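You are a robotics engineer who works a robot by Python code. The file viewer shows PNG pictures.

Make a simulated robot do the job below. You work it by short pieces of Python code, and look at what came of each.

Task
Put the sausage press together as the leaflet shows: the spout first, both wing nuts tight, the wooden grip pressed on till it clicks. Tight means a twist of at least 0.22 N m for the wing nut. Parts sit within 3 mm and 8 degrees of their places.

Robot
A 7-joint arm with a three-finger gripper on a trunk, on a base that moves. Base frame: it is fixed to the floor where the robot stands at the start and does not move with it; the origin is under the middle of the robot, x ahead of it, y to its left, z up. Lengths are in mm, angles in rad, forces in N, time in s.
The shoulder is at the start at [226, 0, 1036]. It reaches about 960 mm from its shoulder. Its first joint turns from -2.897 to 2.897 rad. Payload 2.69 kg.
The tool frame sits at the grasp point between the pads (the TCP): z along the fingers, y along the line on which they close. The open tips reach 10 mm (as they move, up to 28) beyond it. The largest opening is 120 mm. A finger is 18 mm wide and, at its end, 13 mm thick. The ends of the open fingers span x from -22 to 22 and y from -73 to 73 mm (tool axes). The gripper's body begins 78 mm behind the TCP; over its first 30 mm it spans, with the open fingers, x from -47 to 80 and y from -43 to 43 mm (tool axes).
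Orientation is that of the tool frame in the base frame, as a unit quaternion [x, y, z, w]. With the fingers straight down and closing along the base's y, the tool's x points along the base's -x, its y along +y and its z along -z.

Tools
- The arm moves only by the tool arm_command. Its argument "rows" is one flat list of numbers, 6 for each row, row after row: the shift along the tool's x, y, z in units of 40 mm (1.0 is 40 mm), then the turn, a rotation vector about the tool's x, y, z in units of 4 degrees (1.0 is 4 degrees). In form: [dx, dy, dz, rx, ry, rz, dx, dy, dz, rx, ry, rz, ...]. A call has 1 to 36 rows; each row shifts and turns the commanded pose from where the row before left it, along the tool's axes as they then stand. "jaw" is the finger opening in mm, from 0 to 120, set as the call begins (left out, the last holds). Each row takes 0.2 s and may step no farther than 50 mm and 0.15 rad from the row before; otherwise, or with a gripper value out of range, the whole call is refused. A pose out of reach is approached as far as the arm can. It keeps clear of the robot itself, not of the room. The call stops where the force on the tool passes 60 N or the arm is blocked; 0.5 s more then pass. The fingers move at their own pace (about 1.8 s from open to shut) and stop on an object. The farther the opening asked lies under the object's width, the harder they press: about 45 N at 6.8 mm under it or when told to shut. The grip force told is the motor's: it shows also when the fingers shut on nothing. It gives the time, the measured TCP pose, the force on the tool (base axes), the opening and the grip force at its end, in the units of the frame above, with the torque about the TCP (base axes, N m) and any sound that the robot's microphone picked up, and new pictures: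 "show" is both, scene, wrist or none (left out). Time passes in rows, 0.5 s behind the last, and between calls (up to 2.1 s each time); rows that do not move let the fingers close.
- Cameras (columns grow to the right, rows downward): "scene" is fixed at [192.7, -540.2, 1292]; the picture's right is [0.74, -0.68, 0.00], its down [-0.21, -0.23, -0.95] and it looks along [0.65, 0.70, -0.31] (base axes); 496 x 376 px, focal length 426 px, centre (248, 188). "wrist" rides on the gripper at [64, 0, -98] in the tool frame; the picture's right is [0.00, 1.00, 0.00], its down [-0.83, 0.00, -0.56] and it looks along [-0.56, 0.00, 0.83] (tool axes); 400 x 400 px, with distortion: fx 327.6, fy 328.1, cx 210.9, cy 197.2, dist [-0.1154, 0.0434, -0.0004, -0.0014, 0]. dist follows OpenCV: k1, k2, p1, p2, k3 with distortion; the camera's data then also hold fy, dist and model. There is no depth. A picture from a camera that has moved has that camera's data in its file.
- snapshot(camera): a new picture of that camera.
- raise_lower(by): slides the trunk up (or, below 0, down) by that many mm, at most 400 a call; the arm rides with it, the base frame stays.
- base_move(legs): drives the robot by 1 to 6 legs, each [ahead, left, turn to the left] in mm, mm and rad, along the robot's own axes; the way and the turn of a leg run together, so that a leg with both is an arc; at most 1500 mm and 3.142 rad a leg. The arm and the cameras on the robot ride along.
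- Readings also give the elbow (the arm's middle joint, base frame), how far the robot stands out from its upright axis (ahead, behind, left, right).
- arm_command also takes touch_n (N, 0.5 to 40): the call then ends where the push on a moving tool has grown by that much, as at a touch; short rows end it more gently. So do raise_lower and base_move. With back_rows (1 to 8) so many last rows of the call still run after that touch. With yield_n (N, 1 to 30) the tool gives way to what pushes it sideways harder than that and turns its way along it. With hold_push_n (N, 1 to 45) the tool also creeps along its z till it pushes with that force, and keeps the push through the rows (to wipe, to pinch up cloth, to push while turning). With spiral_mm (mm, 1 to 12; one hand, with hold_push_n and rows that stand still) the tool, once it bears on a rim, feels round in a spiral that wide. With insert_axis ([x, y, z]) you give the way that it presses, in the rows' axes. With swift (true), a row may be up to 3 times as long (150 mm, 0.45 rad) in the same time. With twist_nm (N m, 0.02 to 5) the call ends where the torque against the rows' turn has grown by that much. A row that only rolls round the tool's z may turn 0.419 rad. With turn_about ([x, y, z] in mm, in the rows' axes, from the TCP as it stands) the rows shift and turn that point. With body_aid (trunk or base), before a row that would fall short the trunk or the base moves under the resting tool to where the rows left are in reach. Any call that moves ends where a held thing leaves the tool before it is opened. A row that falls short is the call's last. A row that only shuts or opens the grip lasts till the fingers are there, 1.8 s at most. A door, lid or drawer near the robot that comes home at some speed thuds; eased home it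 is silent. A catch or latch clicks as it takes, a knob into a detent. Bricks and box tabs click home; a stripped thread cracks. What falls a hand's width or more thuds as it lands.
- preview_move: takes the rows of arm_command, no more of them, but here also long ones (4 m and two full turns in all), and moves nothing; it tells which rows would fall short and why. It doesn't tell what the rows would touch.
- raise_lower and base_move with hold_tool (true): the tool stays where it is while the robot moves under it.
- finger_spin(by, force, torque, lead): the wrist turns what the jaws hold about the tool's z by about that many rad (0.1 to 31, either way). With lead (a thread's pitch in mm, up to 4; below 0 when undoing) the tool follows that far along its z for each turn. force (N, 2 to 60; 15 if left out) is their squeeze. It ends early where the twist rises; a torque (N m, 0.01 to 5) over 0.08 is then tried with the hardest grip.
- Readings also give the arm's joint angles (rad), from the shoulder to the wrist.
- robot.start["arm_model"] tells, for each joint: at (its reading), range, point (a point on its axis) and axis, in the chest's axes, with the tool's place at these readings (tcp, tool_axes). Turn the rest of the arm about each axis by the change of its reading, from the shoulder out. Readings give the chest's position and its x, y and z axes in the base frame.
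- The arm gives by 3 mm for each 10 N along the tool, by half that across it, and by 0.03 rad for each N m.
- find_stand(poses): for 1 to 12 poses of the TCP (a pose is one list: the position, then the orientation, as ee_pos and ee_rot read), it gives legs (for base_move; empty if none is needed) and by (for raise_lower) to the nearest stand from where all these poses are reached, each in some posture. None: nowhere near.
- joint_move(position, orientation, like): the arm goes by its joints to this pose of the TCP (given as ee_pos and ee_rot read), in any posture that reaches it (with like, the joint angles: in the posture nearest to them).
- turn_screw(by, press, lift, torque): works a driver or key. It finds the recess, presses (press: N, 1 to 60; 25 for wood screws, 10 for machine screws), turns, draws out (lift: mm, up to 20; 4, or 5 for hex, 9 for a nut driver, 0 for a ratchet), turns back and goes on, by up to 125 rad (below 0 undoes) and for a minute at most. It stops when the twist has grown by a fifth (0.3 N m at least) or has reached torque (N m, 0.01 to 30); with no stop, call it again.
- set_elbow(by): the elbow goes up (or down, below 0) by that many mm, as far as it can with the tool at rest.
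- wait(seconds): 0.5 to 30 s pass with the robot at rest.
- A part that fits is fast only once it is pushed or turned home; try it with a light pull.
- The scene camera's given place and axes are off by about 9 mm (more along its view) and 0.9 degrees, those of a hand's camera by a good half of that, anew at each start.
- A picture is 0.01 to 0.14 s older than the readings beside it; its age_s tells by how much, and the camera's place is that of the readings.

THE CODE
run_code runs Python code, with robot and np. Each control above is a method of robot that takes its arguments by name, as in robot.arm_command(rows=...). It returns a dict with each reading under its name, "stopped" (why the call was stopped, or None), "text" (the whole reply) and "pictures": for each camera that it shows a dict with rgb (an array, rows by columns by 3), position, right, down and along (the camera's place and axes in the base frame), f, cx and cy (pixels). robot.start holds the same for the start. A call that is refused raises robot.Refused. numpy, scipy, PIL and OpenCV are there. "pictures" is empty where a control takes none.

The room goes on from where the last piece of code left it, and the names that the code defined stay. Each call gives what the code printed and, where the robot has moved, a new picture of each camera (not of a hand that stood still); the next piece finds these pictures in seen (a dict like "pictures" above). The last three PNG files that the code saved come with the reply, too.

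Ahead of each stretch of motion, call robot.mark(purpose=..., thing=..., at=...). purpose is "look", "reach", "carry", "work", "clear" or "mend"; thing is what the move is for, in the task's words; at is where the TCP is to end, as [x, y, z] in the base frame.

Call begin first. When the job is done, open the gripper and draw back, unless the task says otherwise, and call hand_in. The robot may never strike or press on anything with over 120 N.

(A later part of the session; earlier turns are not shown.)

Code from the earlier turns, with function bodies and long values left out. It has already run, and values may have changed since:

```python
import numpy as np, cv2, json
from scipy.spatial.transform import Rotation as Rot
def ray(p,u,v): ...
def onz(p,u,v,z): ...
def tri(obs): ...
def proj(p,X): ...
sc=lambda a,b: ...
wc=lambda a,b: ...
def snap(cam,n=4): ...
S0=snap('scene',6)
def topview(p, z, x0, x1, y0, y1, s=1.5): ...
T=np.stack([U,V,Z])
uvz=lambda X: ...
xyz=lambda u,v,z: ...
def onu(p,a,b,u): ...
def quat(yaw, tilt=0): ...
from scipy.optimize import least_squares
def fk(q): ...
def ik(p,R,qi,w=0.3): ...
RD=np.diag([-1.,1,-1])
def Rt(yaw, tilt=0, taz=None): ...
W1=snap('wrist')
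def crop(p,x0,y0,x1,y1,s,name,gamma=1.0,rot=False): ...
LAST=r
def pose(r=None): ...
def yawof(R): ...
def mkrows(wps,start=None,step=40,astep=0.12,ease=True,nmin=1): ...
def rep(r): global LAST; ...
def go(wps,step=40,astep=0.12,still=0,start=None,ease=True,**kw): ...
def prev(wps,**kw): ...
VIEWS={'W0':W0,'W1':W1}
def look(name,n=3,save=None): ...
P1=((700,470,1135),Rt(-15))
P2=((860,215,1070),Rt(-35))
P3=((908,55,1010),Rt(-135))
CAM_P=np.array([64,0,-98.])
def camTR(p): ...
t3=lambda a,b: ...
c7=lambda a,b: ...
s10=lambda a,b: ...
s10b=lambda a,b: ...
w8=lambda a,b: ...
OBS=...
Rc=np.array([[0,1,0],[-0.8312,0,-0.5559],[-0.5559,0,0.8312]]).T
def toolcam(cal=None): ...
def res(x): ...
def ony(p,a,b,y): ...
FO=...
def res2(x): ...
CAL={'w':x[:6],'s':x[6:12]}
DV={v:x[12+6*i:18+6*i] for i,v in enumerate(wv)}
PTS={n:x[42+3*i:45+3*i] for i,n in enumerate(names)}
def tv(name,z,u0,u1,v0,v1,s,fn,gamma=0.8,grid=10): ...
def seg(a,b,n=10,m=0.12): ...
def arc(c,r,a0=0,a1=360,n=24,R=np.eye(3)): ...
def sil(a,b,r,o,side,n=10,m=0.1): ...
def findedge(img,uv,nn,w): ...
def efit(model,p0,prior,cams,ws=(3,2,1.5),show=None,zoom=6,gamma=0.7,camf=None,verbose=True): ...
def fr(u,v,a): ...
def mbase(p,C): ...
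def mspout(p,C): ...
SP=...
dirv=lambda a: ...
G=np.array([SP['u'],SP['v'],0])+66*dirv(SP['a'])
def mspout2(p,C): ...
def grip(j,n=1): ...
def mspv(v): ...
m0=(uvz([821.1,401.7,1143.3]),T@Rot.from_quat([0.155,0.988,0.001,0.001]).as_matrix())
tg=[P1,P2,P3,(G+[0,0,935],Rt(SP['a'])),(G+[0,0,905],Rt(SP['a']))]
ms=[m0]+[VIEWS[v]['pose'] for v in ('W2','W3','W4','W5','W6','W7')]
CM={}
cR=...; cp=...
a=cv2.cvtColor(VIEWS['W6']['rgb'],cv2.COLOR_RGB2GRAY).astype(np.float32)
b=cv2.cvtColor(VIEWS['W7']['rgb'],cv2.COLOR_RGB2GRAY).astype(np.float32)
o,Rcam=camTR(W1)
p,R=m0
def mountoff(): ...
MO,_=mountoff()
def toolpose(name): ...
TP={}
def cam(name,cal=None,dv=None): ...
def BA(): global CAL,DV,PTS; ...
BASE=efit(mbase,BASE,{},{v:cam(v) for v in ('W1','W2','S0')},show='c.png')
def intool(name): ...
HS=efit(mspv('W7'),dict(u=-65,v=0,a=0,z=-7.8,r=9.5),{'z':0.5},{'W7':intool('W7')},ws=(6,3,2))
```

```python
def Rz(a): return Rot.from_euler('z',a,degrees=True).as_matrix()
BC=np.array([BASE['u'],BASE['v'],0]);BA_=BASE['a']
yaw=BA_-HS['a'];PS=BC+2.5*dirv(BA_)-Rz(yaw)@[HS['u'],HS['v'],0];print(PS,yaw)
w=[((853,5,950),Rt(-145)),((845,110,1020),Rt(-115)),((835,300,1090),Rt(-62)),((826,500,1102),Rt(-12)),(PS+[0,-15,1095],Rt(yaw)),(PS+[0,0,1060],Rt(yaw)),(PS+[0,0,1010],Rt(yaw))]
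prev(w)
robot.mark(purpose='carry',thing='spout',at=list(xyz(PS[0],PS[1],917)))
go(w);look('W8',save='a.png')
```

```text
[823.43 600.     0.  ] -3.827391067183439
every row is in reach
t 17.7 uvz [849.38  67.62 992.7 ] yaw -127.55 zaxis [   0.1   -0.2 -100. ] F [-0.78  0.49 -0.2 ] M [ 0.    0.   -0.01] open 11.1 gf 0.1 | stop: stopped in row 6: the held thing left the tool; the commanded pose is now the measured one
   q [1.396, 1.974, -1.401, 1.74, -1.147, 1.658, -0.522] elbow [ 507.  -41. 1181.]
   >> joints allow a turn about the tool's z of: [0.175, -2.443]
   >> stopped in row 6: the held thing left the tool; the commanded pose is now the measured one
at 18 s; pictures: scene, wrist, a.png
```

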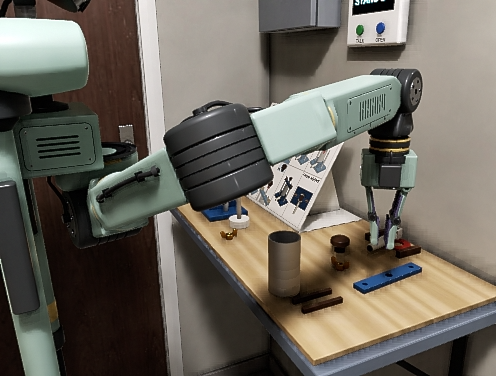

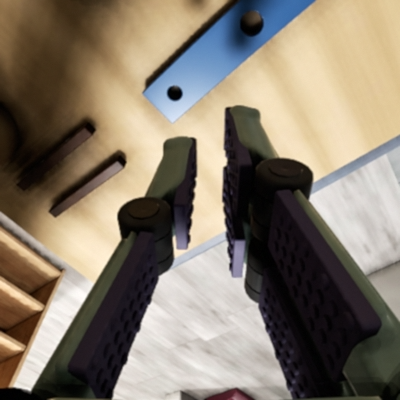

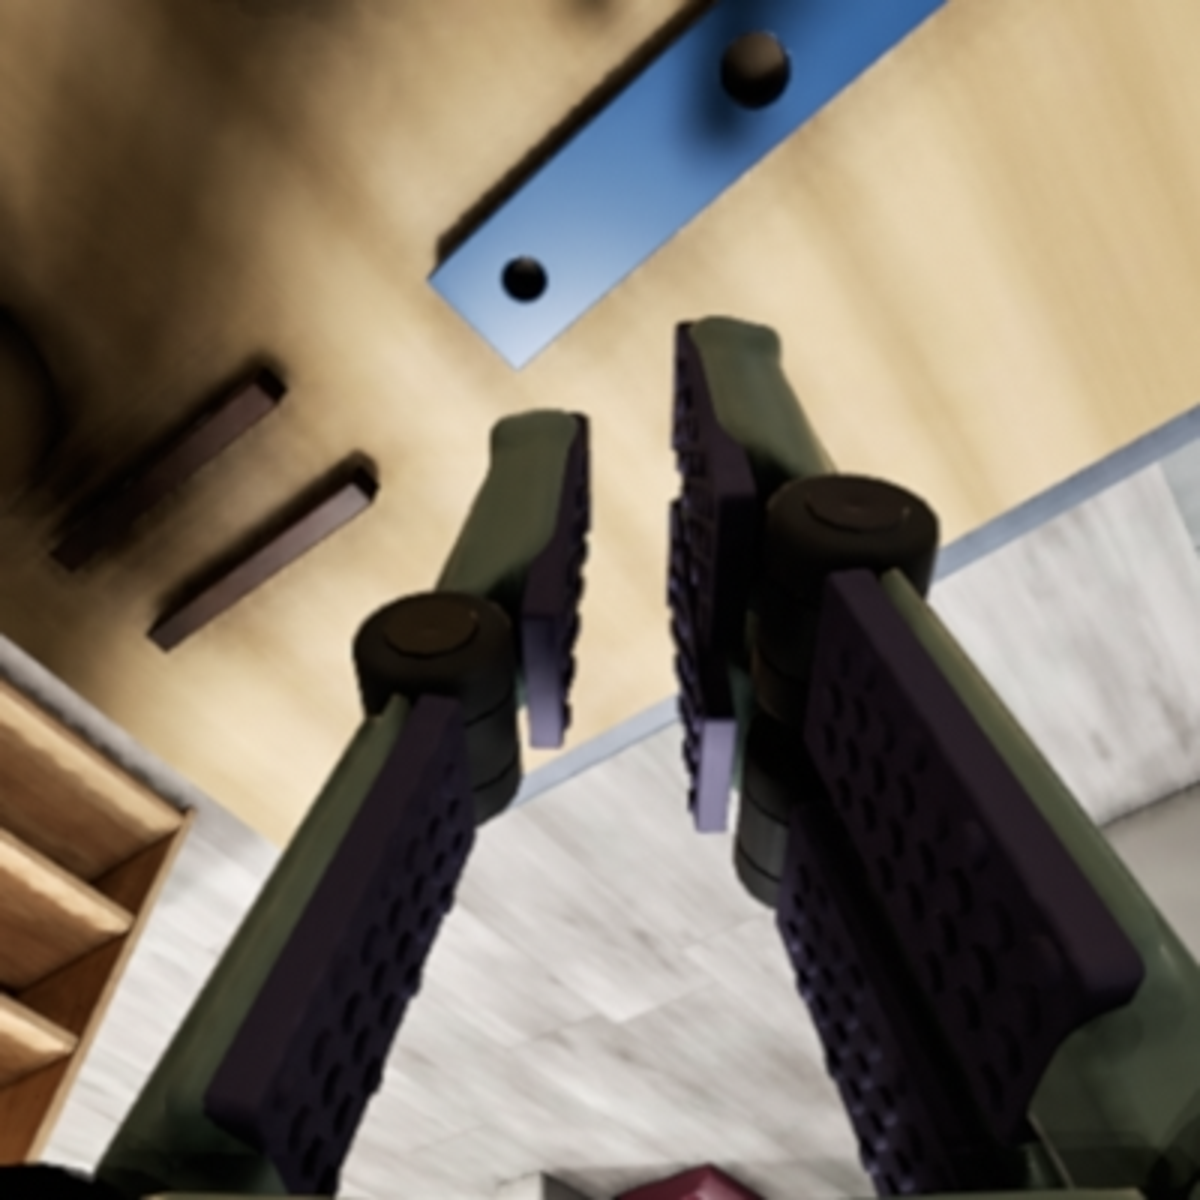

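```python
S2=snap('scene',4);VIEWS['S2']=S2
crop(S2,300,190,470,330,8,'a.png',0.8)
crop(S2,0,0,496,376,3,'b.png',0.7)
print(LAST['text'])
```

```text
clock: 17.7
ee_pos: [829.9, -193.1, 992.7]
ee_rot: [0.954, 0.299, 0.0, 0.001]
wrist_force: [-0.6, 0.7, -0.2]
torque: [0.0, 0.0, -0.01]
opening: 11.1
grip_force: 0.1
joint angles: [1.396, 1.974, -1.401, 1.74, -1.147, 1.658, -0.522]
elbow: [470.5, -193.0, 1180.8]
joints allow a turn about the tool's z of: [0.175, -2.443]
trunk travel left (down, up): [-613.0, 0.0]
robot x, y, heading: [267.6, 207.7, -0.312]
stands out: [721.0, 306.0, 306.0, 391.0]
chest position: [385.4, 169.2, 1036.2]
chest axes: [[0.9523, -0.3052, 0.0], [0.3052, 0.9523, -0.0001], [0.0, 0.0001, 1.0]]
stopped in row 6: the held thing left the tool; the commanded pose is now the measured one
at 18 s; pictures: a.png, b.png
```

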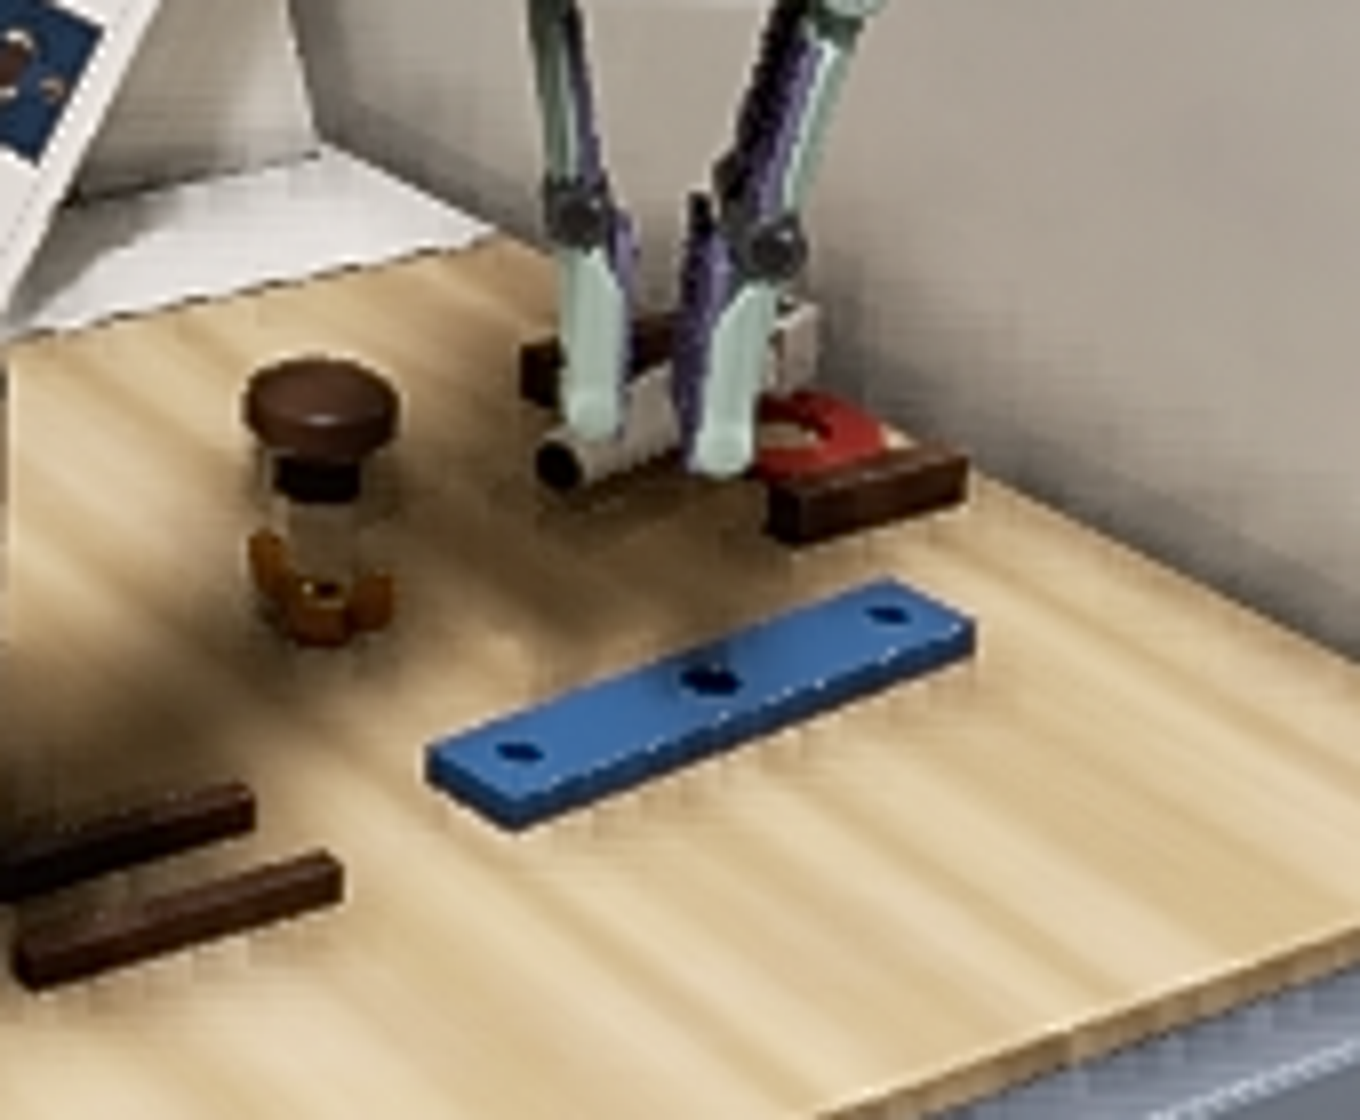

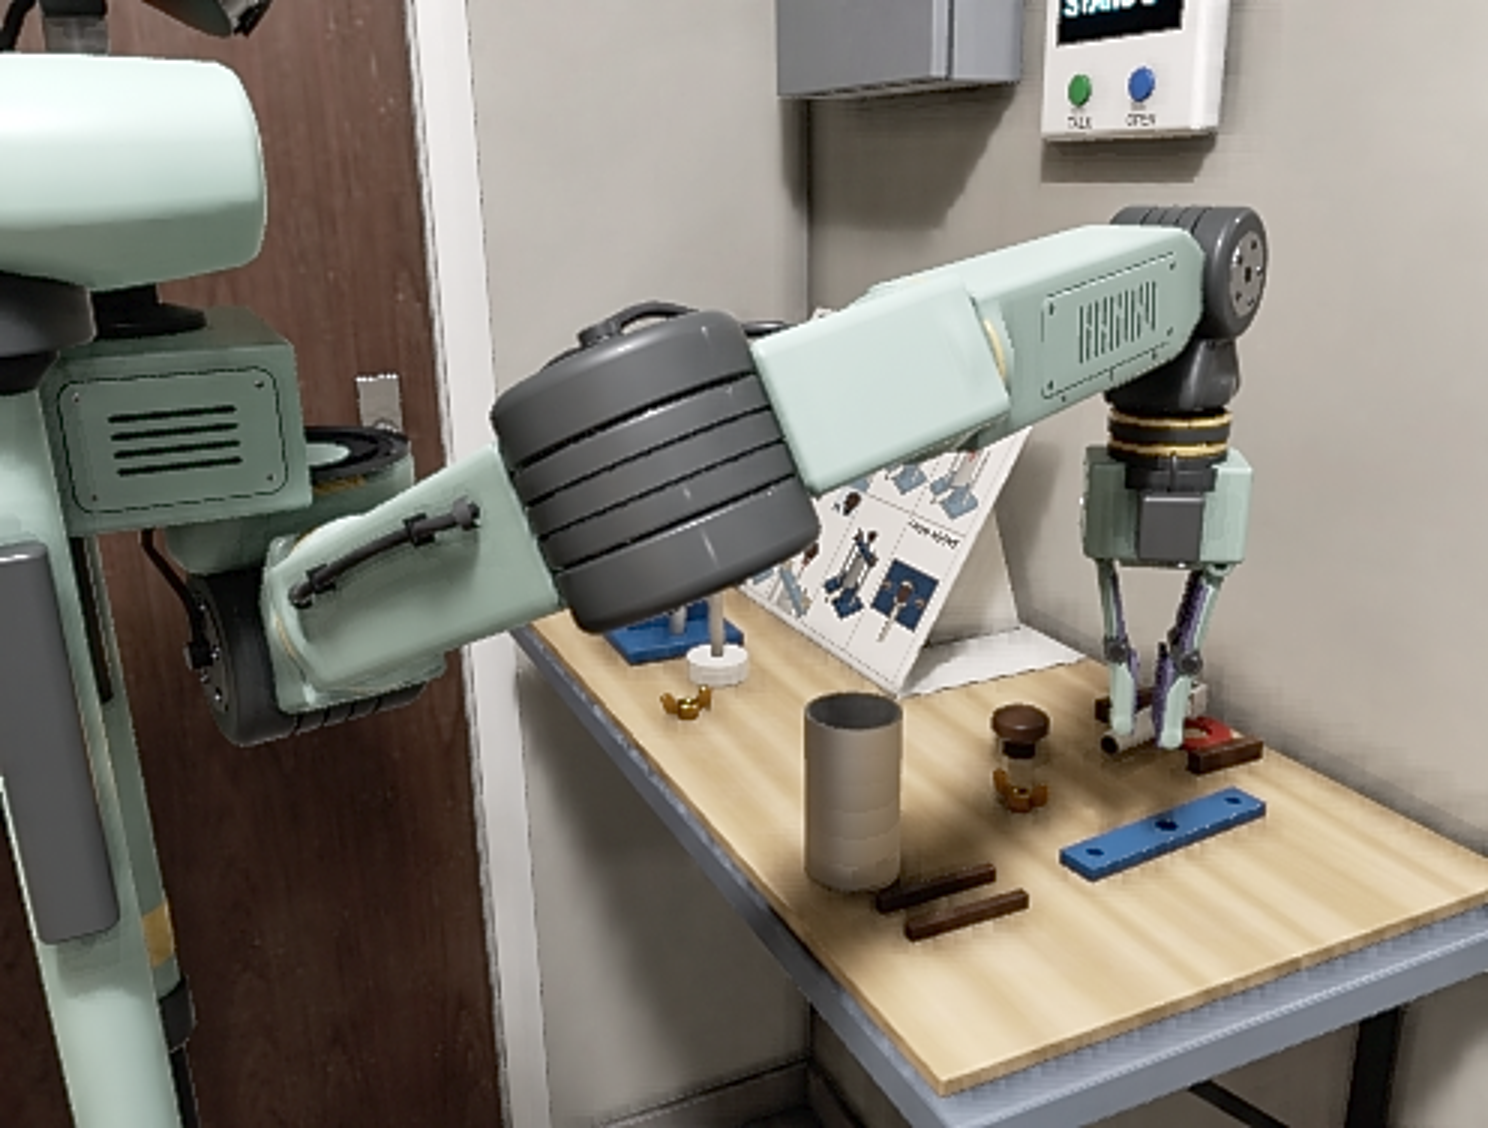

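```python
s8=lambda a,b:(300+a/8,190+b/8)
CS=cam('S0')
print('tip',onz(CS,*s8(560,462),880),'head top',onz(CS,*s8(790,305),895),'head corner bottom',onz(CS,*s8(815,380),871))
tc=toolcam()
def onx(p,a,b,x):
    o,d=ray(p,a,b);return o+d*(x-o[0])/d[0]
for a,xx in [((588,415),8.8),((592,528),-8.8),((674,325),21.6),((672,445),4.3),((668,600),-21.6)]: print(onx(tc,*t3(*a),xx))
for a,xx in [((470,412),8.8),((484,524),-8.8),((800,322),21.6),((784,445),4.3),((768,598),-21.6)]: print(onx(tc,*t3(*a),xx))
w=[((900,140,1015),Rt(-60)),((960,208,1000),Rt(5))]
prev(w)
robot.mark(purpose='mend',thing='spout',at=list(xyz(985,212,900)))
go(w,jaw=60);look('W9',save='a.png');VIEWS['S3']=snap('scene',4);crop(VIEWS['S3'],350,210,440,270,14,'b.png',0.8)
```

```text
tip [944.39 196.13 880.  ] head top [1049.76  220.97  895.  ] head corner bottom [1058.36  217.19  871.  ]
[ 8.8  -5.74 25.39]
[-8.8  -5.47 25.46]
[21.6  5.4 24.6]
[ 4.3   5.67 25.65]
[-21.6    5.83  25.84]
[  8.8  -21.72  26.33]
[ -8.8  -21.15  26.51]
[21.6  21.75 26.39]
[ 4.3  21.12 25.94]
[-21.6   21.13  26.45]
every row is in reach
t 22.4 uvz [ 960.28  209.52 1000.9 ] yaw 5.13 zaxis [  -0.4   -0.1 -100. ] F [0.91 1.44 1.  ] M [-0.   -0.03 -0.02] open 59.5 gf 0.1 | stop: None
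   q [0.892, 1.85, -1.356, 1.459, -1.307, 1.81, -2.604] elbow [ 661.   32. 1143.]
   >> joints allow a turn about the tool's z of: [5.585, -0.349]
at 22 s; pictures: scene, wrist, a.png, b.png
```

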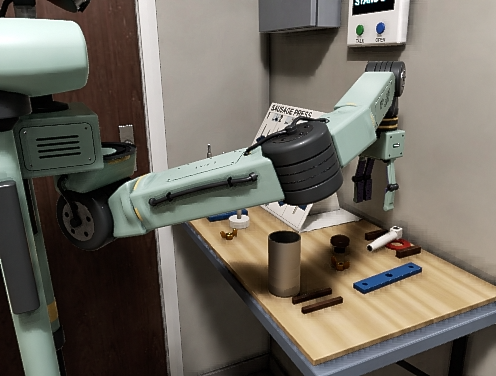

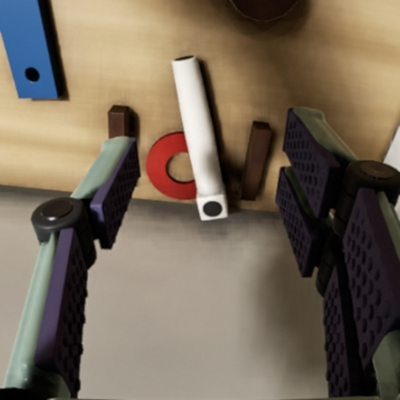

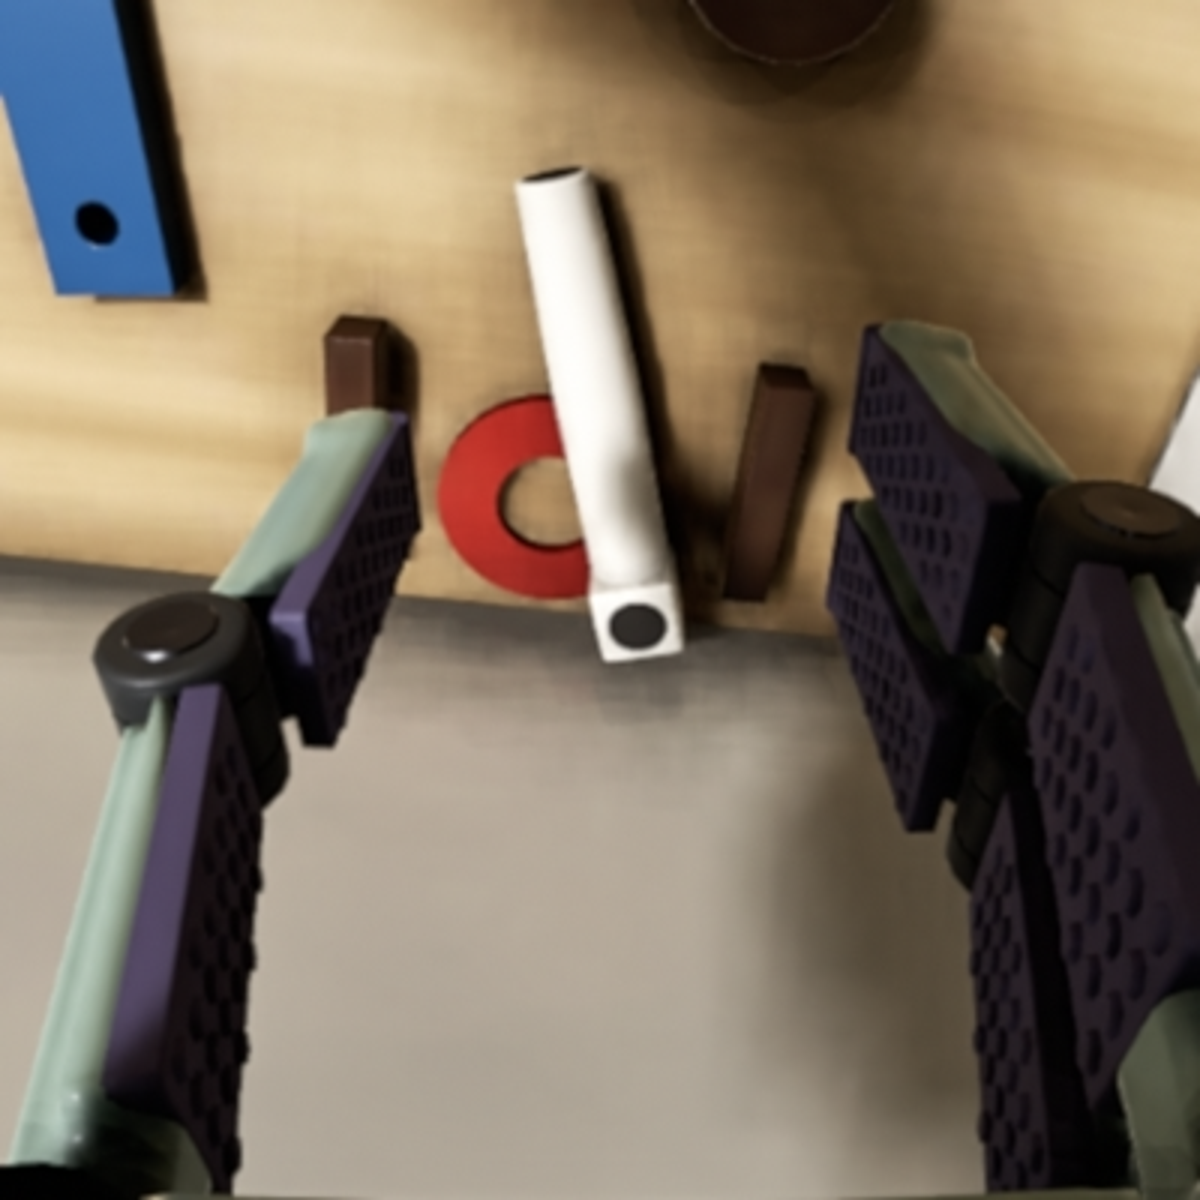

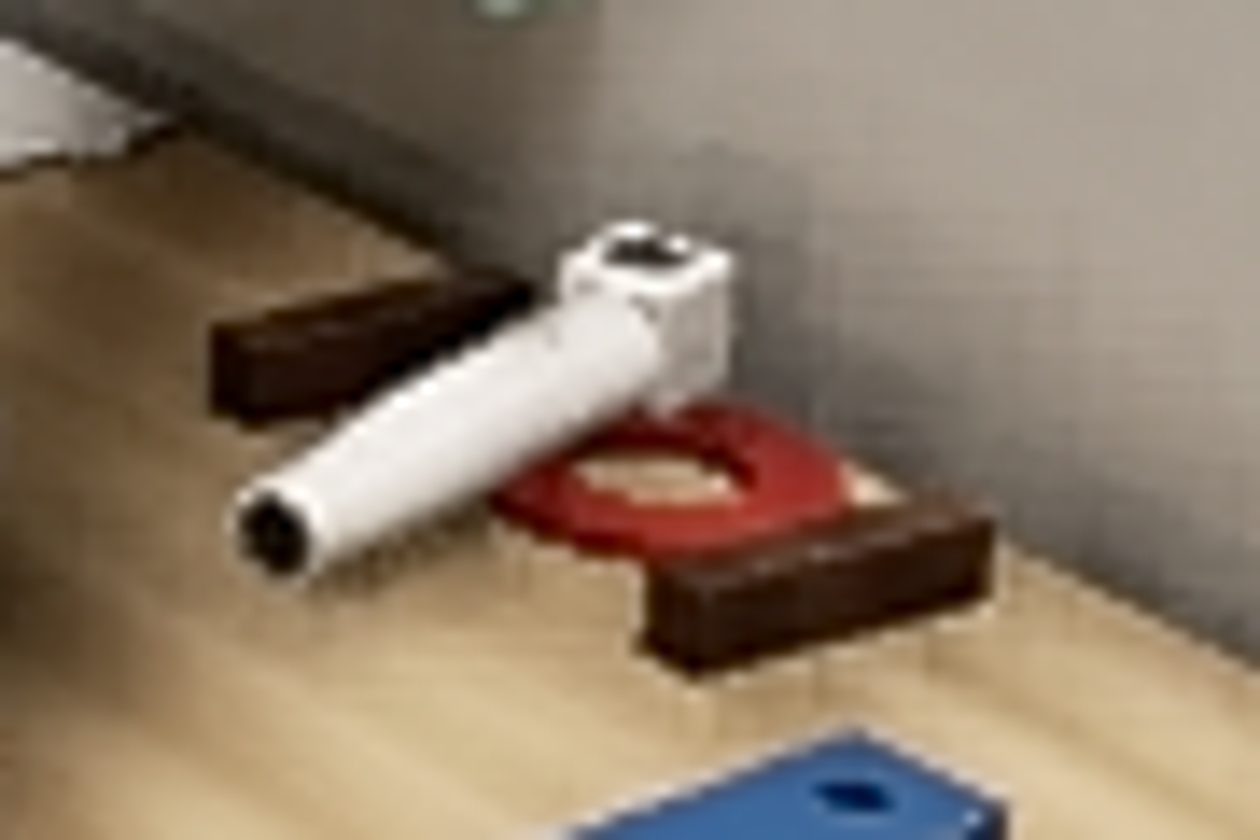

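```python
def frame6(p):
    R=Rot.from_euler('ZYX',[p['a'],p.get('pitch',0),p.get('roll',0)],degrees=True).as_matrix();o=np.array([p['u'],p['v'],p['z']])
    return (lambda x,y,z:o+R@np.array([x,y,z],float)),R
RX=np.array([[0,0,1],[1,0,0],[0,1,0.]])
def msp3(p,C):
    F,R=frame6(p);E=[];h=10.1
    E+=[('W9',arc(F(0,0,0),7.04,R=R)),('W9',seg(F(-h,-h,0),F(-h,h,0),6)),('W9',seg(F(-h,-h,0),F(h,-h,0),6)),('W9',seg(F(-h,h,0),F(h,h,0),6)),('S3',arc(F(0,0,0),7.04,n=12,R=R))]
    for v in ('W9','S3'):
        for sd_ in (-1,1):
            E.append((v,sil(F(14,0,-p['d']),F(70,0,-p['d']),p['r'],C[v]['position'],sd_,12)))
            E.append((v,sil(F(92,0,-p['d']),F(p['L'],0,-p['d']),p['r2'],C[v]['position'],sd_,4)))
    E+=[('S3',arc(F(p['L'],0,-p['d']),6,n=12,R=R@RX)),('W9',arc(F(p['L'],0,-p['d']),6,50,130,6,R=R@RX))]
    return E
VIEWS['S3']['position']=S0['position']
C9={v:cam(v) for v in ('W9','S3')}
s14=lambda a,b:(350+a/14,210+b/14)
hd=tri([(C9['W9'],*t3(637,626)),(C9['S3'],*s14(648,252))]);tp=tri([(C9['W9'],*t3(552,175)),(C9['S3'],*s14(273,533))]);print(hd,tp)
a_=np.degrees(np.arctan2(*(tp[0]-hd[0])[1::-1]))
SP3=efit(msp3,dict(u=hd[0][0],v=hd[0][1],z=hd[0][2],a=a_,pitch=3,roll=0,d=14,r=9.5,r2=8.3,L=103),{'roll':3,'d':2},C9,ws=(4,3,2,1.5),show='a.png')
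tv('W9',874,930,1075,130,290,7,'b.png')
```

```text
(array([1040.99,  219.3 ,  898.01]), array([0.56, 0.56])) (array([939.14, 191.48, 882.45]), array([0.29, 0.29]))
u=1041.90(0.31) v=219.26(0.08) z=897.83(0.42) a=-164.81(0.10) pitch=1.91(0.38) roll=-0.39(0.58) d=11.94(0.66) r=9.93(0.05) r2=8.36(0.11) L=106.69(0.31) | rms px 0.36
at 22 s; pictures: a.png, b.png
```

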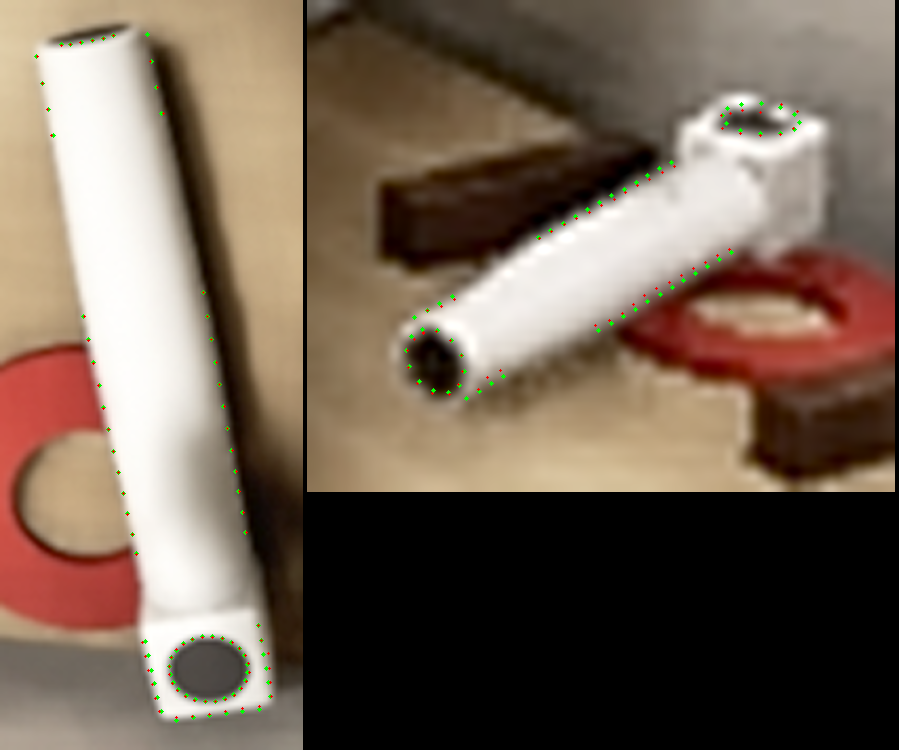

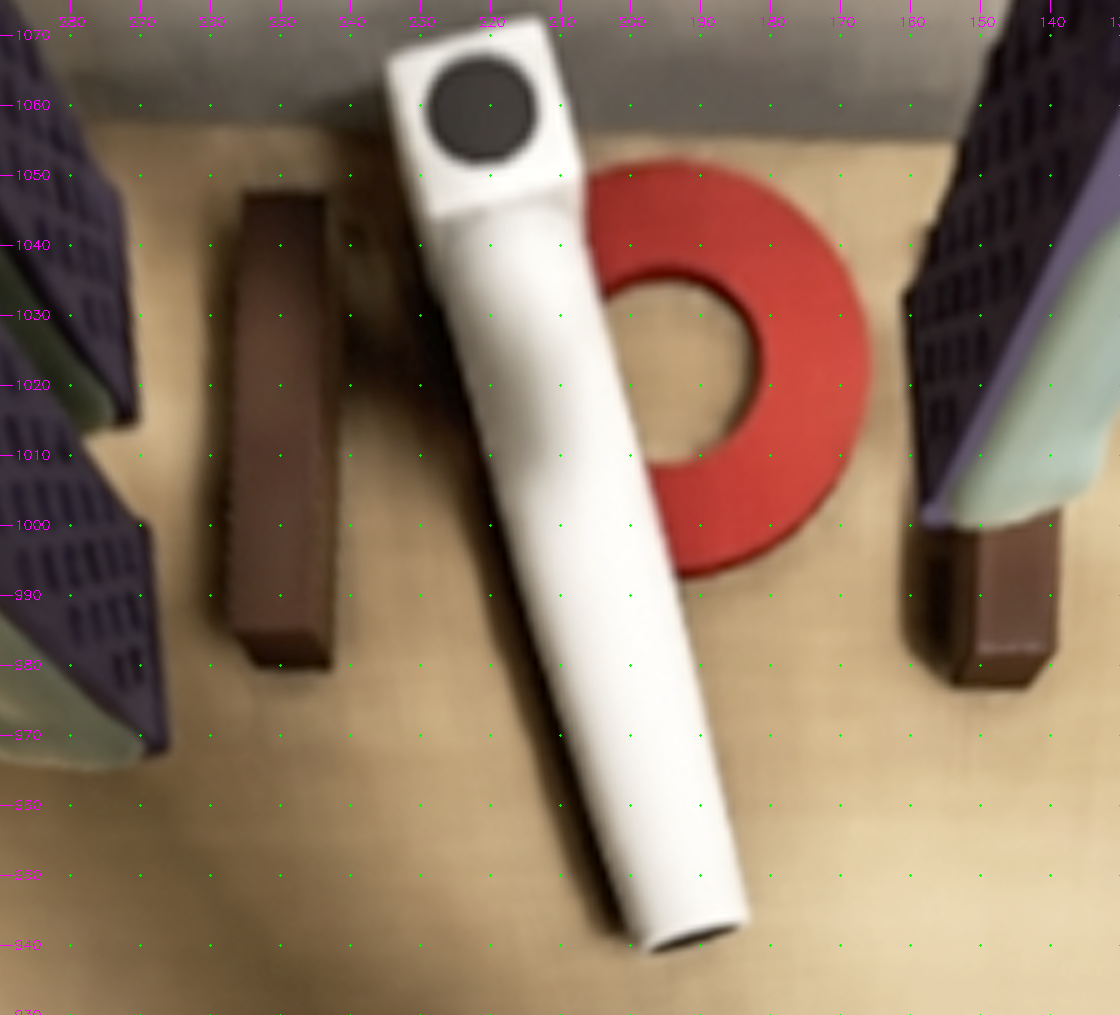

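```python
G=np.array([SP3['u'],SP3['v'],0])+66*dirv(SP3['a']);yw=SP3['a']+180;print(G,yw)
robot.mark(purpose='mend',thing='spout',at=list(xyz(G[0],G[1],899)))
go([(G+[0,0,945],Rt(yw)),(G+[0,0,925],Rt(yw))],jaw=34);look('W10',save='a.png')
def msp4(v):
    def m(p,C):
        F,R=frame6(p);E=[];h=10.1
        E+=[(v,arc(F(0,0,0),7.04,R=R)),(v,seg(F(-h,-h,0),F(-h,h,0),6))]
        for sd_ in (-1,1):
            E.append((v,sil(F(14,0,-12),F(70,0,-12),p['r'],C[v]['position'],sd_,12)))
            E.append((v,sil(F(92,0,-12),F(106,0,-12),p['r2'],C[v]['position'],sd_,4)))
        E+=[(v,arc(F(p['L'],0,-12),p['r2'],50,130,6,R=R@RX))]
        return E
    return m
o=efit(msp4('W10'),{k:SP3[k] for k in ('u','v','z','a','pitch','r','r2','L')},{'z':0.5,'pitch':0.3},{'W10':cam('W10')},ws=(5,3,2),show='b.png')
print(cam('W10')['tool'][0])
```

```text
[978.21 201.97   0.  ] 15.186872656855314
t 23.4 uvz [977.46 201.35 923.8 ] yaw 15.01 zaxis [   0.2   -0.6 -100. ] F [-0.44  0.07 -0.1 ] M [ 0.01 -0.01 -0.02] open 33.6 gf 0.0 | stop: None
   q [0.887, 1.74, -1.44, 1.48, -1.417, 1.717, -2.791] elbow [ 668.   24. 1100.]
   >> joints allow a turn about the tool's z of: [5.934, -0.175]
u=1039.48(1.20) v=218.85(0.34) z=899.94(1.21) a=-164.71(0.05) pitch=1.54(0.52) r=9.90(0.11) r2=8.32(0.13) L=105.87(1.01) | rms px 0.47
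[977.18 201.63 923.08]
at 23 s; pictures: scene, wrist, a.png, b.png
```

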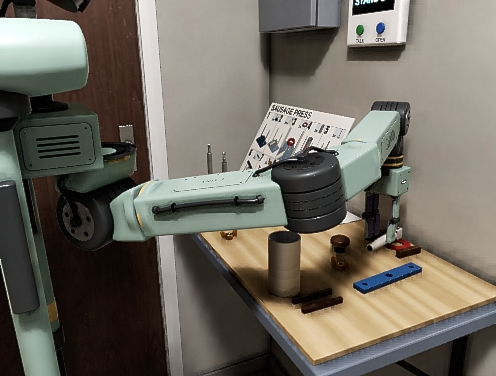

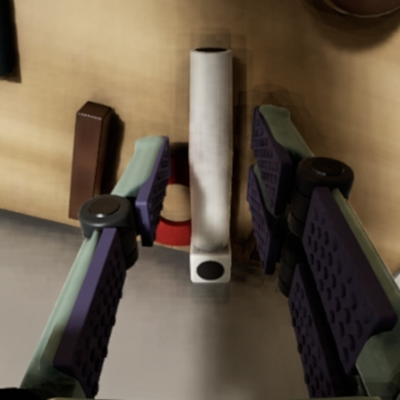

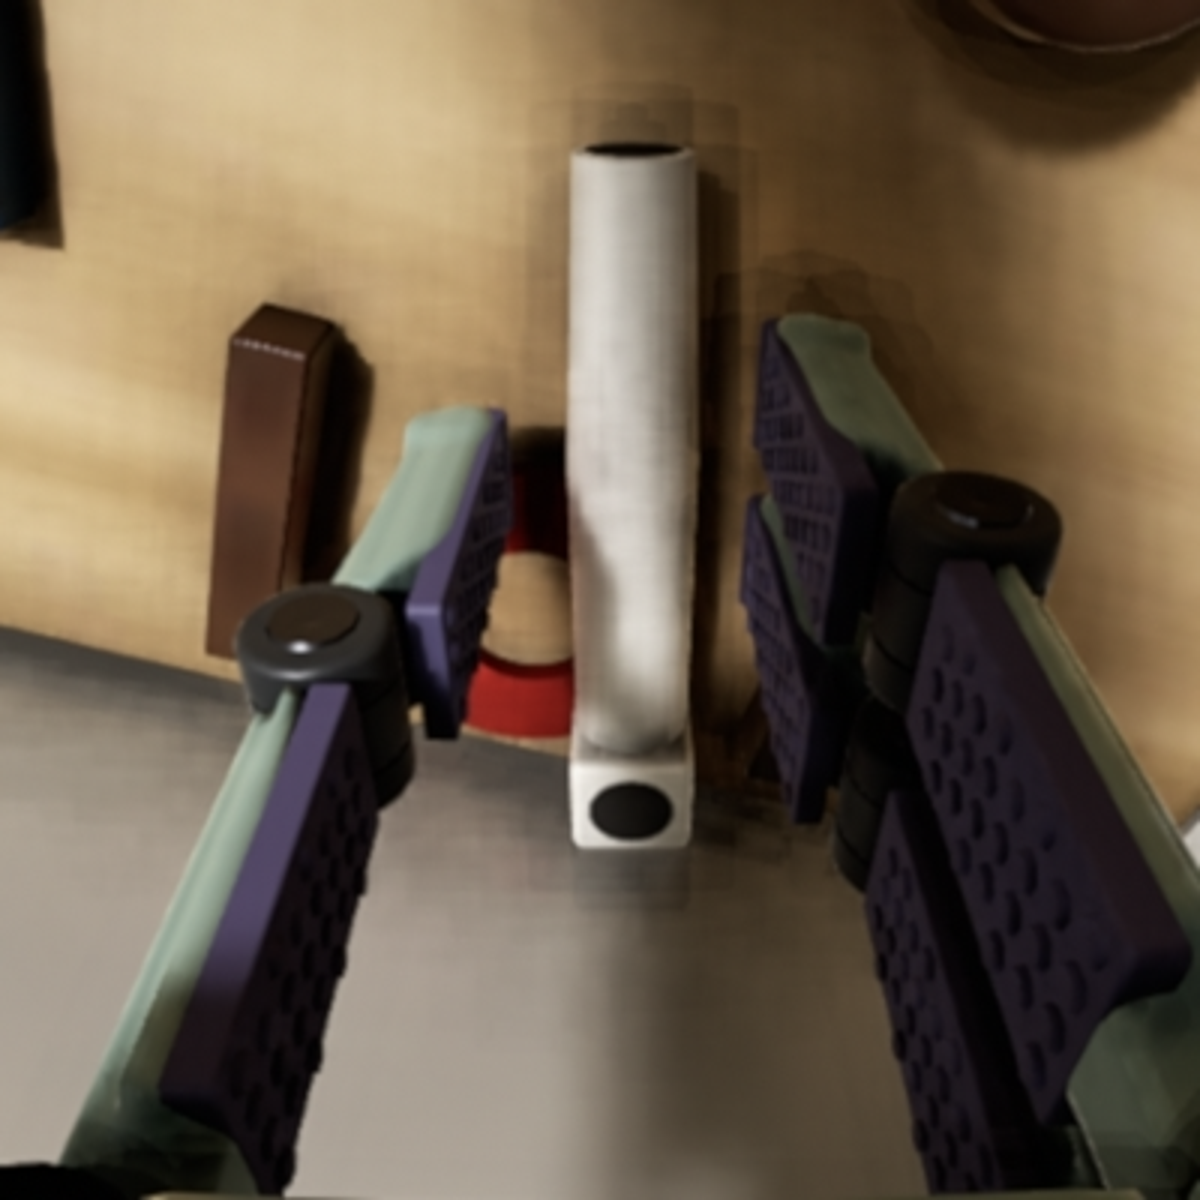

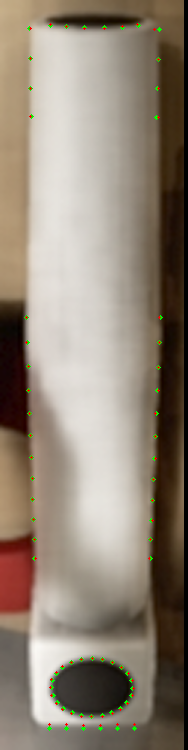

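```python
G=np.array([977.5,201.9,0])
go([(G+[0,0,903],Rt(yw))],step=10,touch_n=4)
if not LAST['stopped']:
    go([(G+[0,0,894],Rt(yw))],step=1.5,ease=False,touch_n=3)
```

```text
t 24.9 uvz [976.53 202.62 903.9 ] yaw 15.59 zaxis [   0.3    0.3 -100. ] F [-0.44  0.07  0.4 ] M [0.   0.02 0.04] open 33.6 gf 0.0 | stop: None
   q [0.895, 1.712, -1.457, 1.501, -1.438, 1.686, -2.793] elbow [ 667.   21. 1088.]
   >> joints allow a turn about the tool's z of: [5.934, -0.175]
t 26.1 uvz [977.94 201.5  900.  ] yaw 15.24 zaxis [   0.1    0.4 -100. ] F [-0.51 -0.37  0.8 ] M [0.   0.02 0.  ] open 33.6 gf 0.5 | stop: stopped in row 4: the force on the tool changed by as much as was asked; the commanded pose now lies on the row's line, as far along as the tool got
   q [0.895, 1.709, -1.461, 1.501, -1.438, 1.684, -2.791] elbow [ 667.   22. 1092.]
   >> joints allow a turn about the tool's z of: [5.934, -0.175]
   >> stopped in row 4: the force on the tool changed by as much as was asked; the commanded pose now lies on the row's line, as far along as the tool got
at 26 s; pictures: scene, wrist
```

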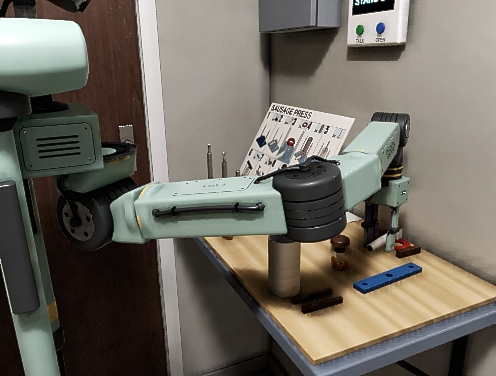

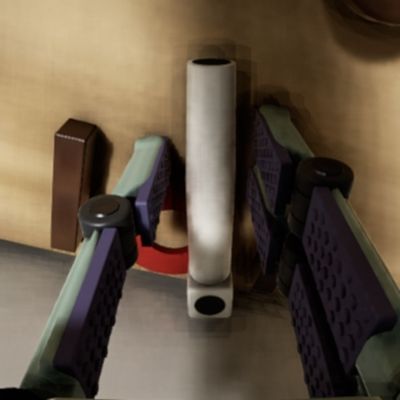

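```python
look('W11',save='a.png')
crop(VIEWS['W11'],120,90,300,330,5,'b.png',0.55)
OBS['ring']['W9']=t3(552,503)
print(tri([(cam('W9'),*t3(340,316)),(cam('W10'),*t3(266,304))]),tri([(cam('W9'),*t3(387,319)),(cam('W10'),*t3(333,322))]))
```

```text
(array([983.59, 137.88, 854.48]), array([0.07, 0.07])) (array([981.17, 151.18, 861.  ]), array([0.19, 0.19]))
at 26 s; pictures: a.png, b.png
```

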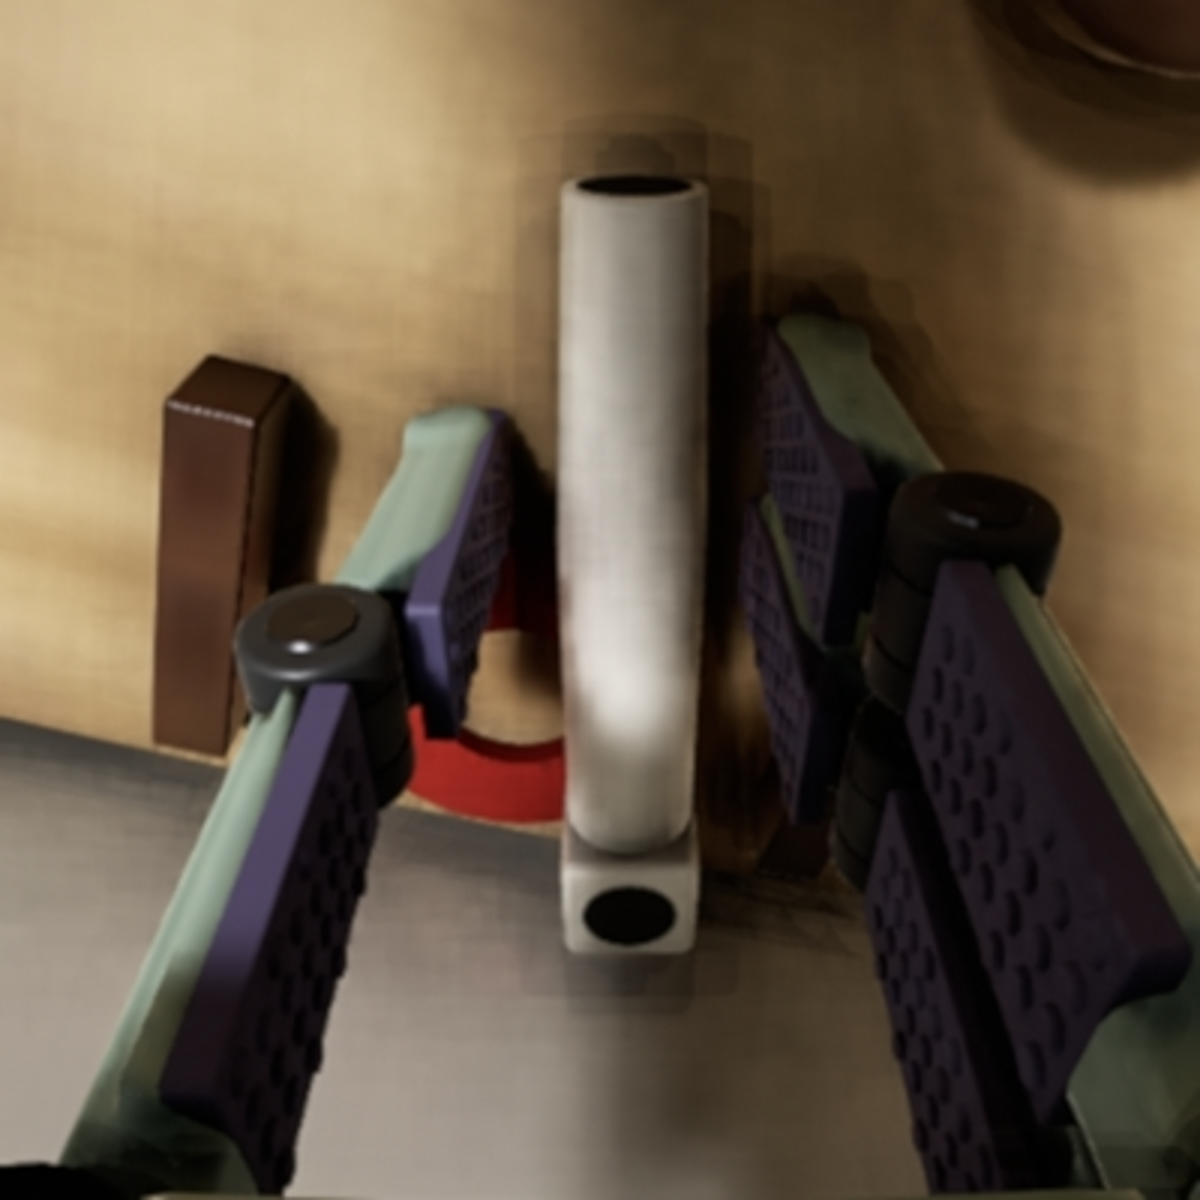

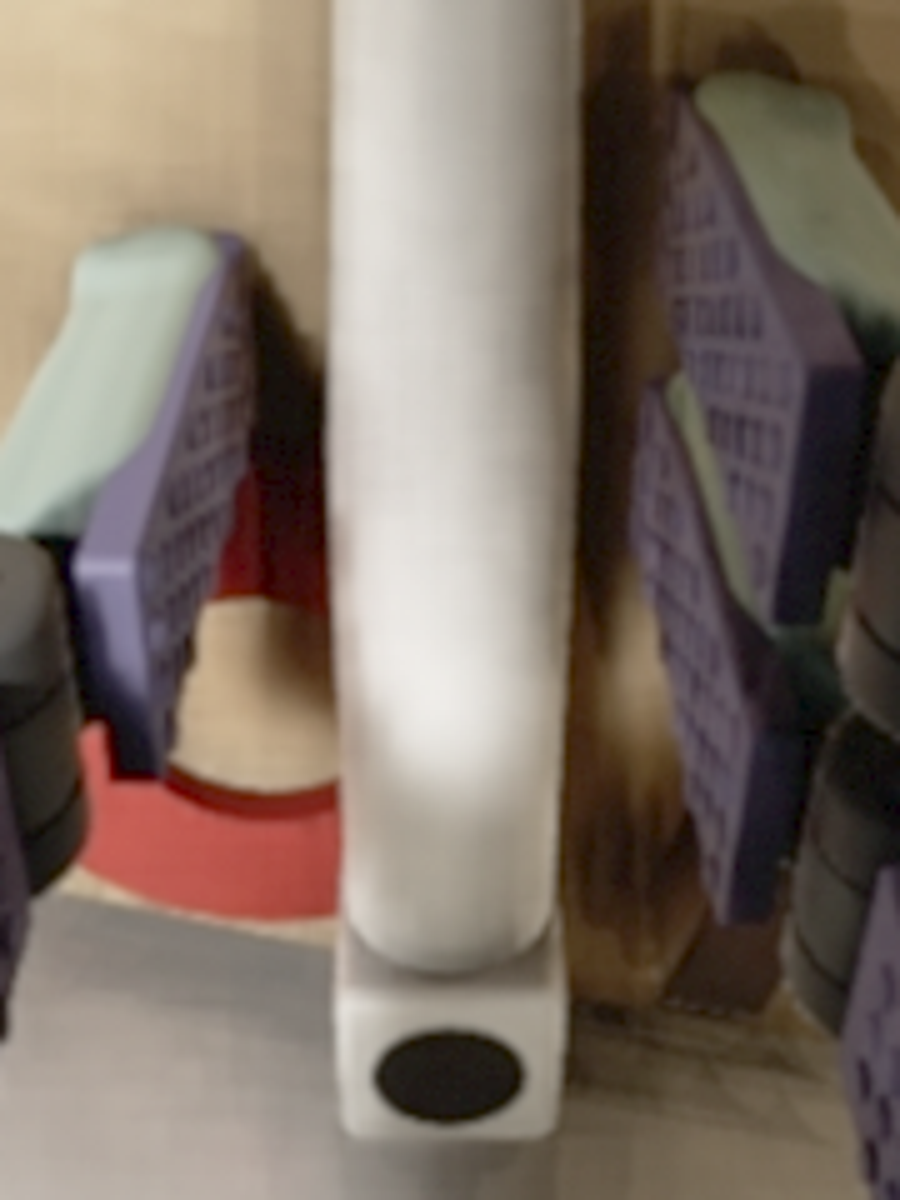

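```python
rep(robot.arm_command(rows=[0,0,-0.5/40,0,0,0]+[0]*6*3,jaw=14))
look('W12')
p,R=pose()
go([(p+[-4,0,30],Rt(yw))],step=7);look('W13',save='a.png')
for v in ('W12','W13'):
    HS=efit(msp4(v),dict(u=66,v=0,z=-1,a=180,pitch=1.7,r=9.9,r2=8.3,L=106),{'z':1.5,'pitch':1,'L':0.5},{v:intool(v)},ws=(6,3,2),show='b.png')
```

```text
t 27.5 uvz [977.57 202.01 901.9 ] yaw 15.24 zaxis [   0.1    0.4 -100. ] F [ 0.26  0.19 -0.5 ] M [-0.03 -0.02 -0.02] open 17.7 gf 15.2 | stop: None
   q [0.895, 1.709, -1.461, 1.499, -1.438, 1.686, -2.791] elbow [ 667.   22. 1092.]
   >> mean force: [-0.12, 0.05, 0.34]
   >> joints allow a turn about the tool's z of: [5.934, -0.175]
t 29.1 uvz [973.28 200.33 930.8 ] yaw 15.36 zaxis [  -0.3   -0.5 -100. ] F [-0.06  0.19 -1.3 ] M [-0.03 -0.02  0.02] open 17.7 gf 15.2 | stop: None
   q [0.894, 1.751, -1.429, 1.487, -1.403, 1.728, -2.791] elbow [ 667.   22. 1107.]
   >> joints allow a turn about the tool's z of: [5.934, -0.175]
u=63.56(1.19) v=-1.11(0.07) z=0.44(0.91) a=178.96(0.06) pitch=0.60(0.74) r=9.52(0.13) r2=8.08(0.16) L=105.06(0.89) | rms px 0.66
u=63.78(1.06) v=-1.10(0.06) z=0.33(0.80) a=179.07(0.05) pitch=1.07(0.64) r=9.75(0.11) r2=8.01(0.14) L=105.13(0.81) | rms px 0.60
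at 29 s; pictures: scene, wrist, a.png, b.png
```

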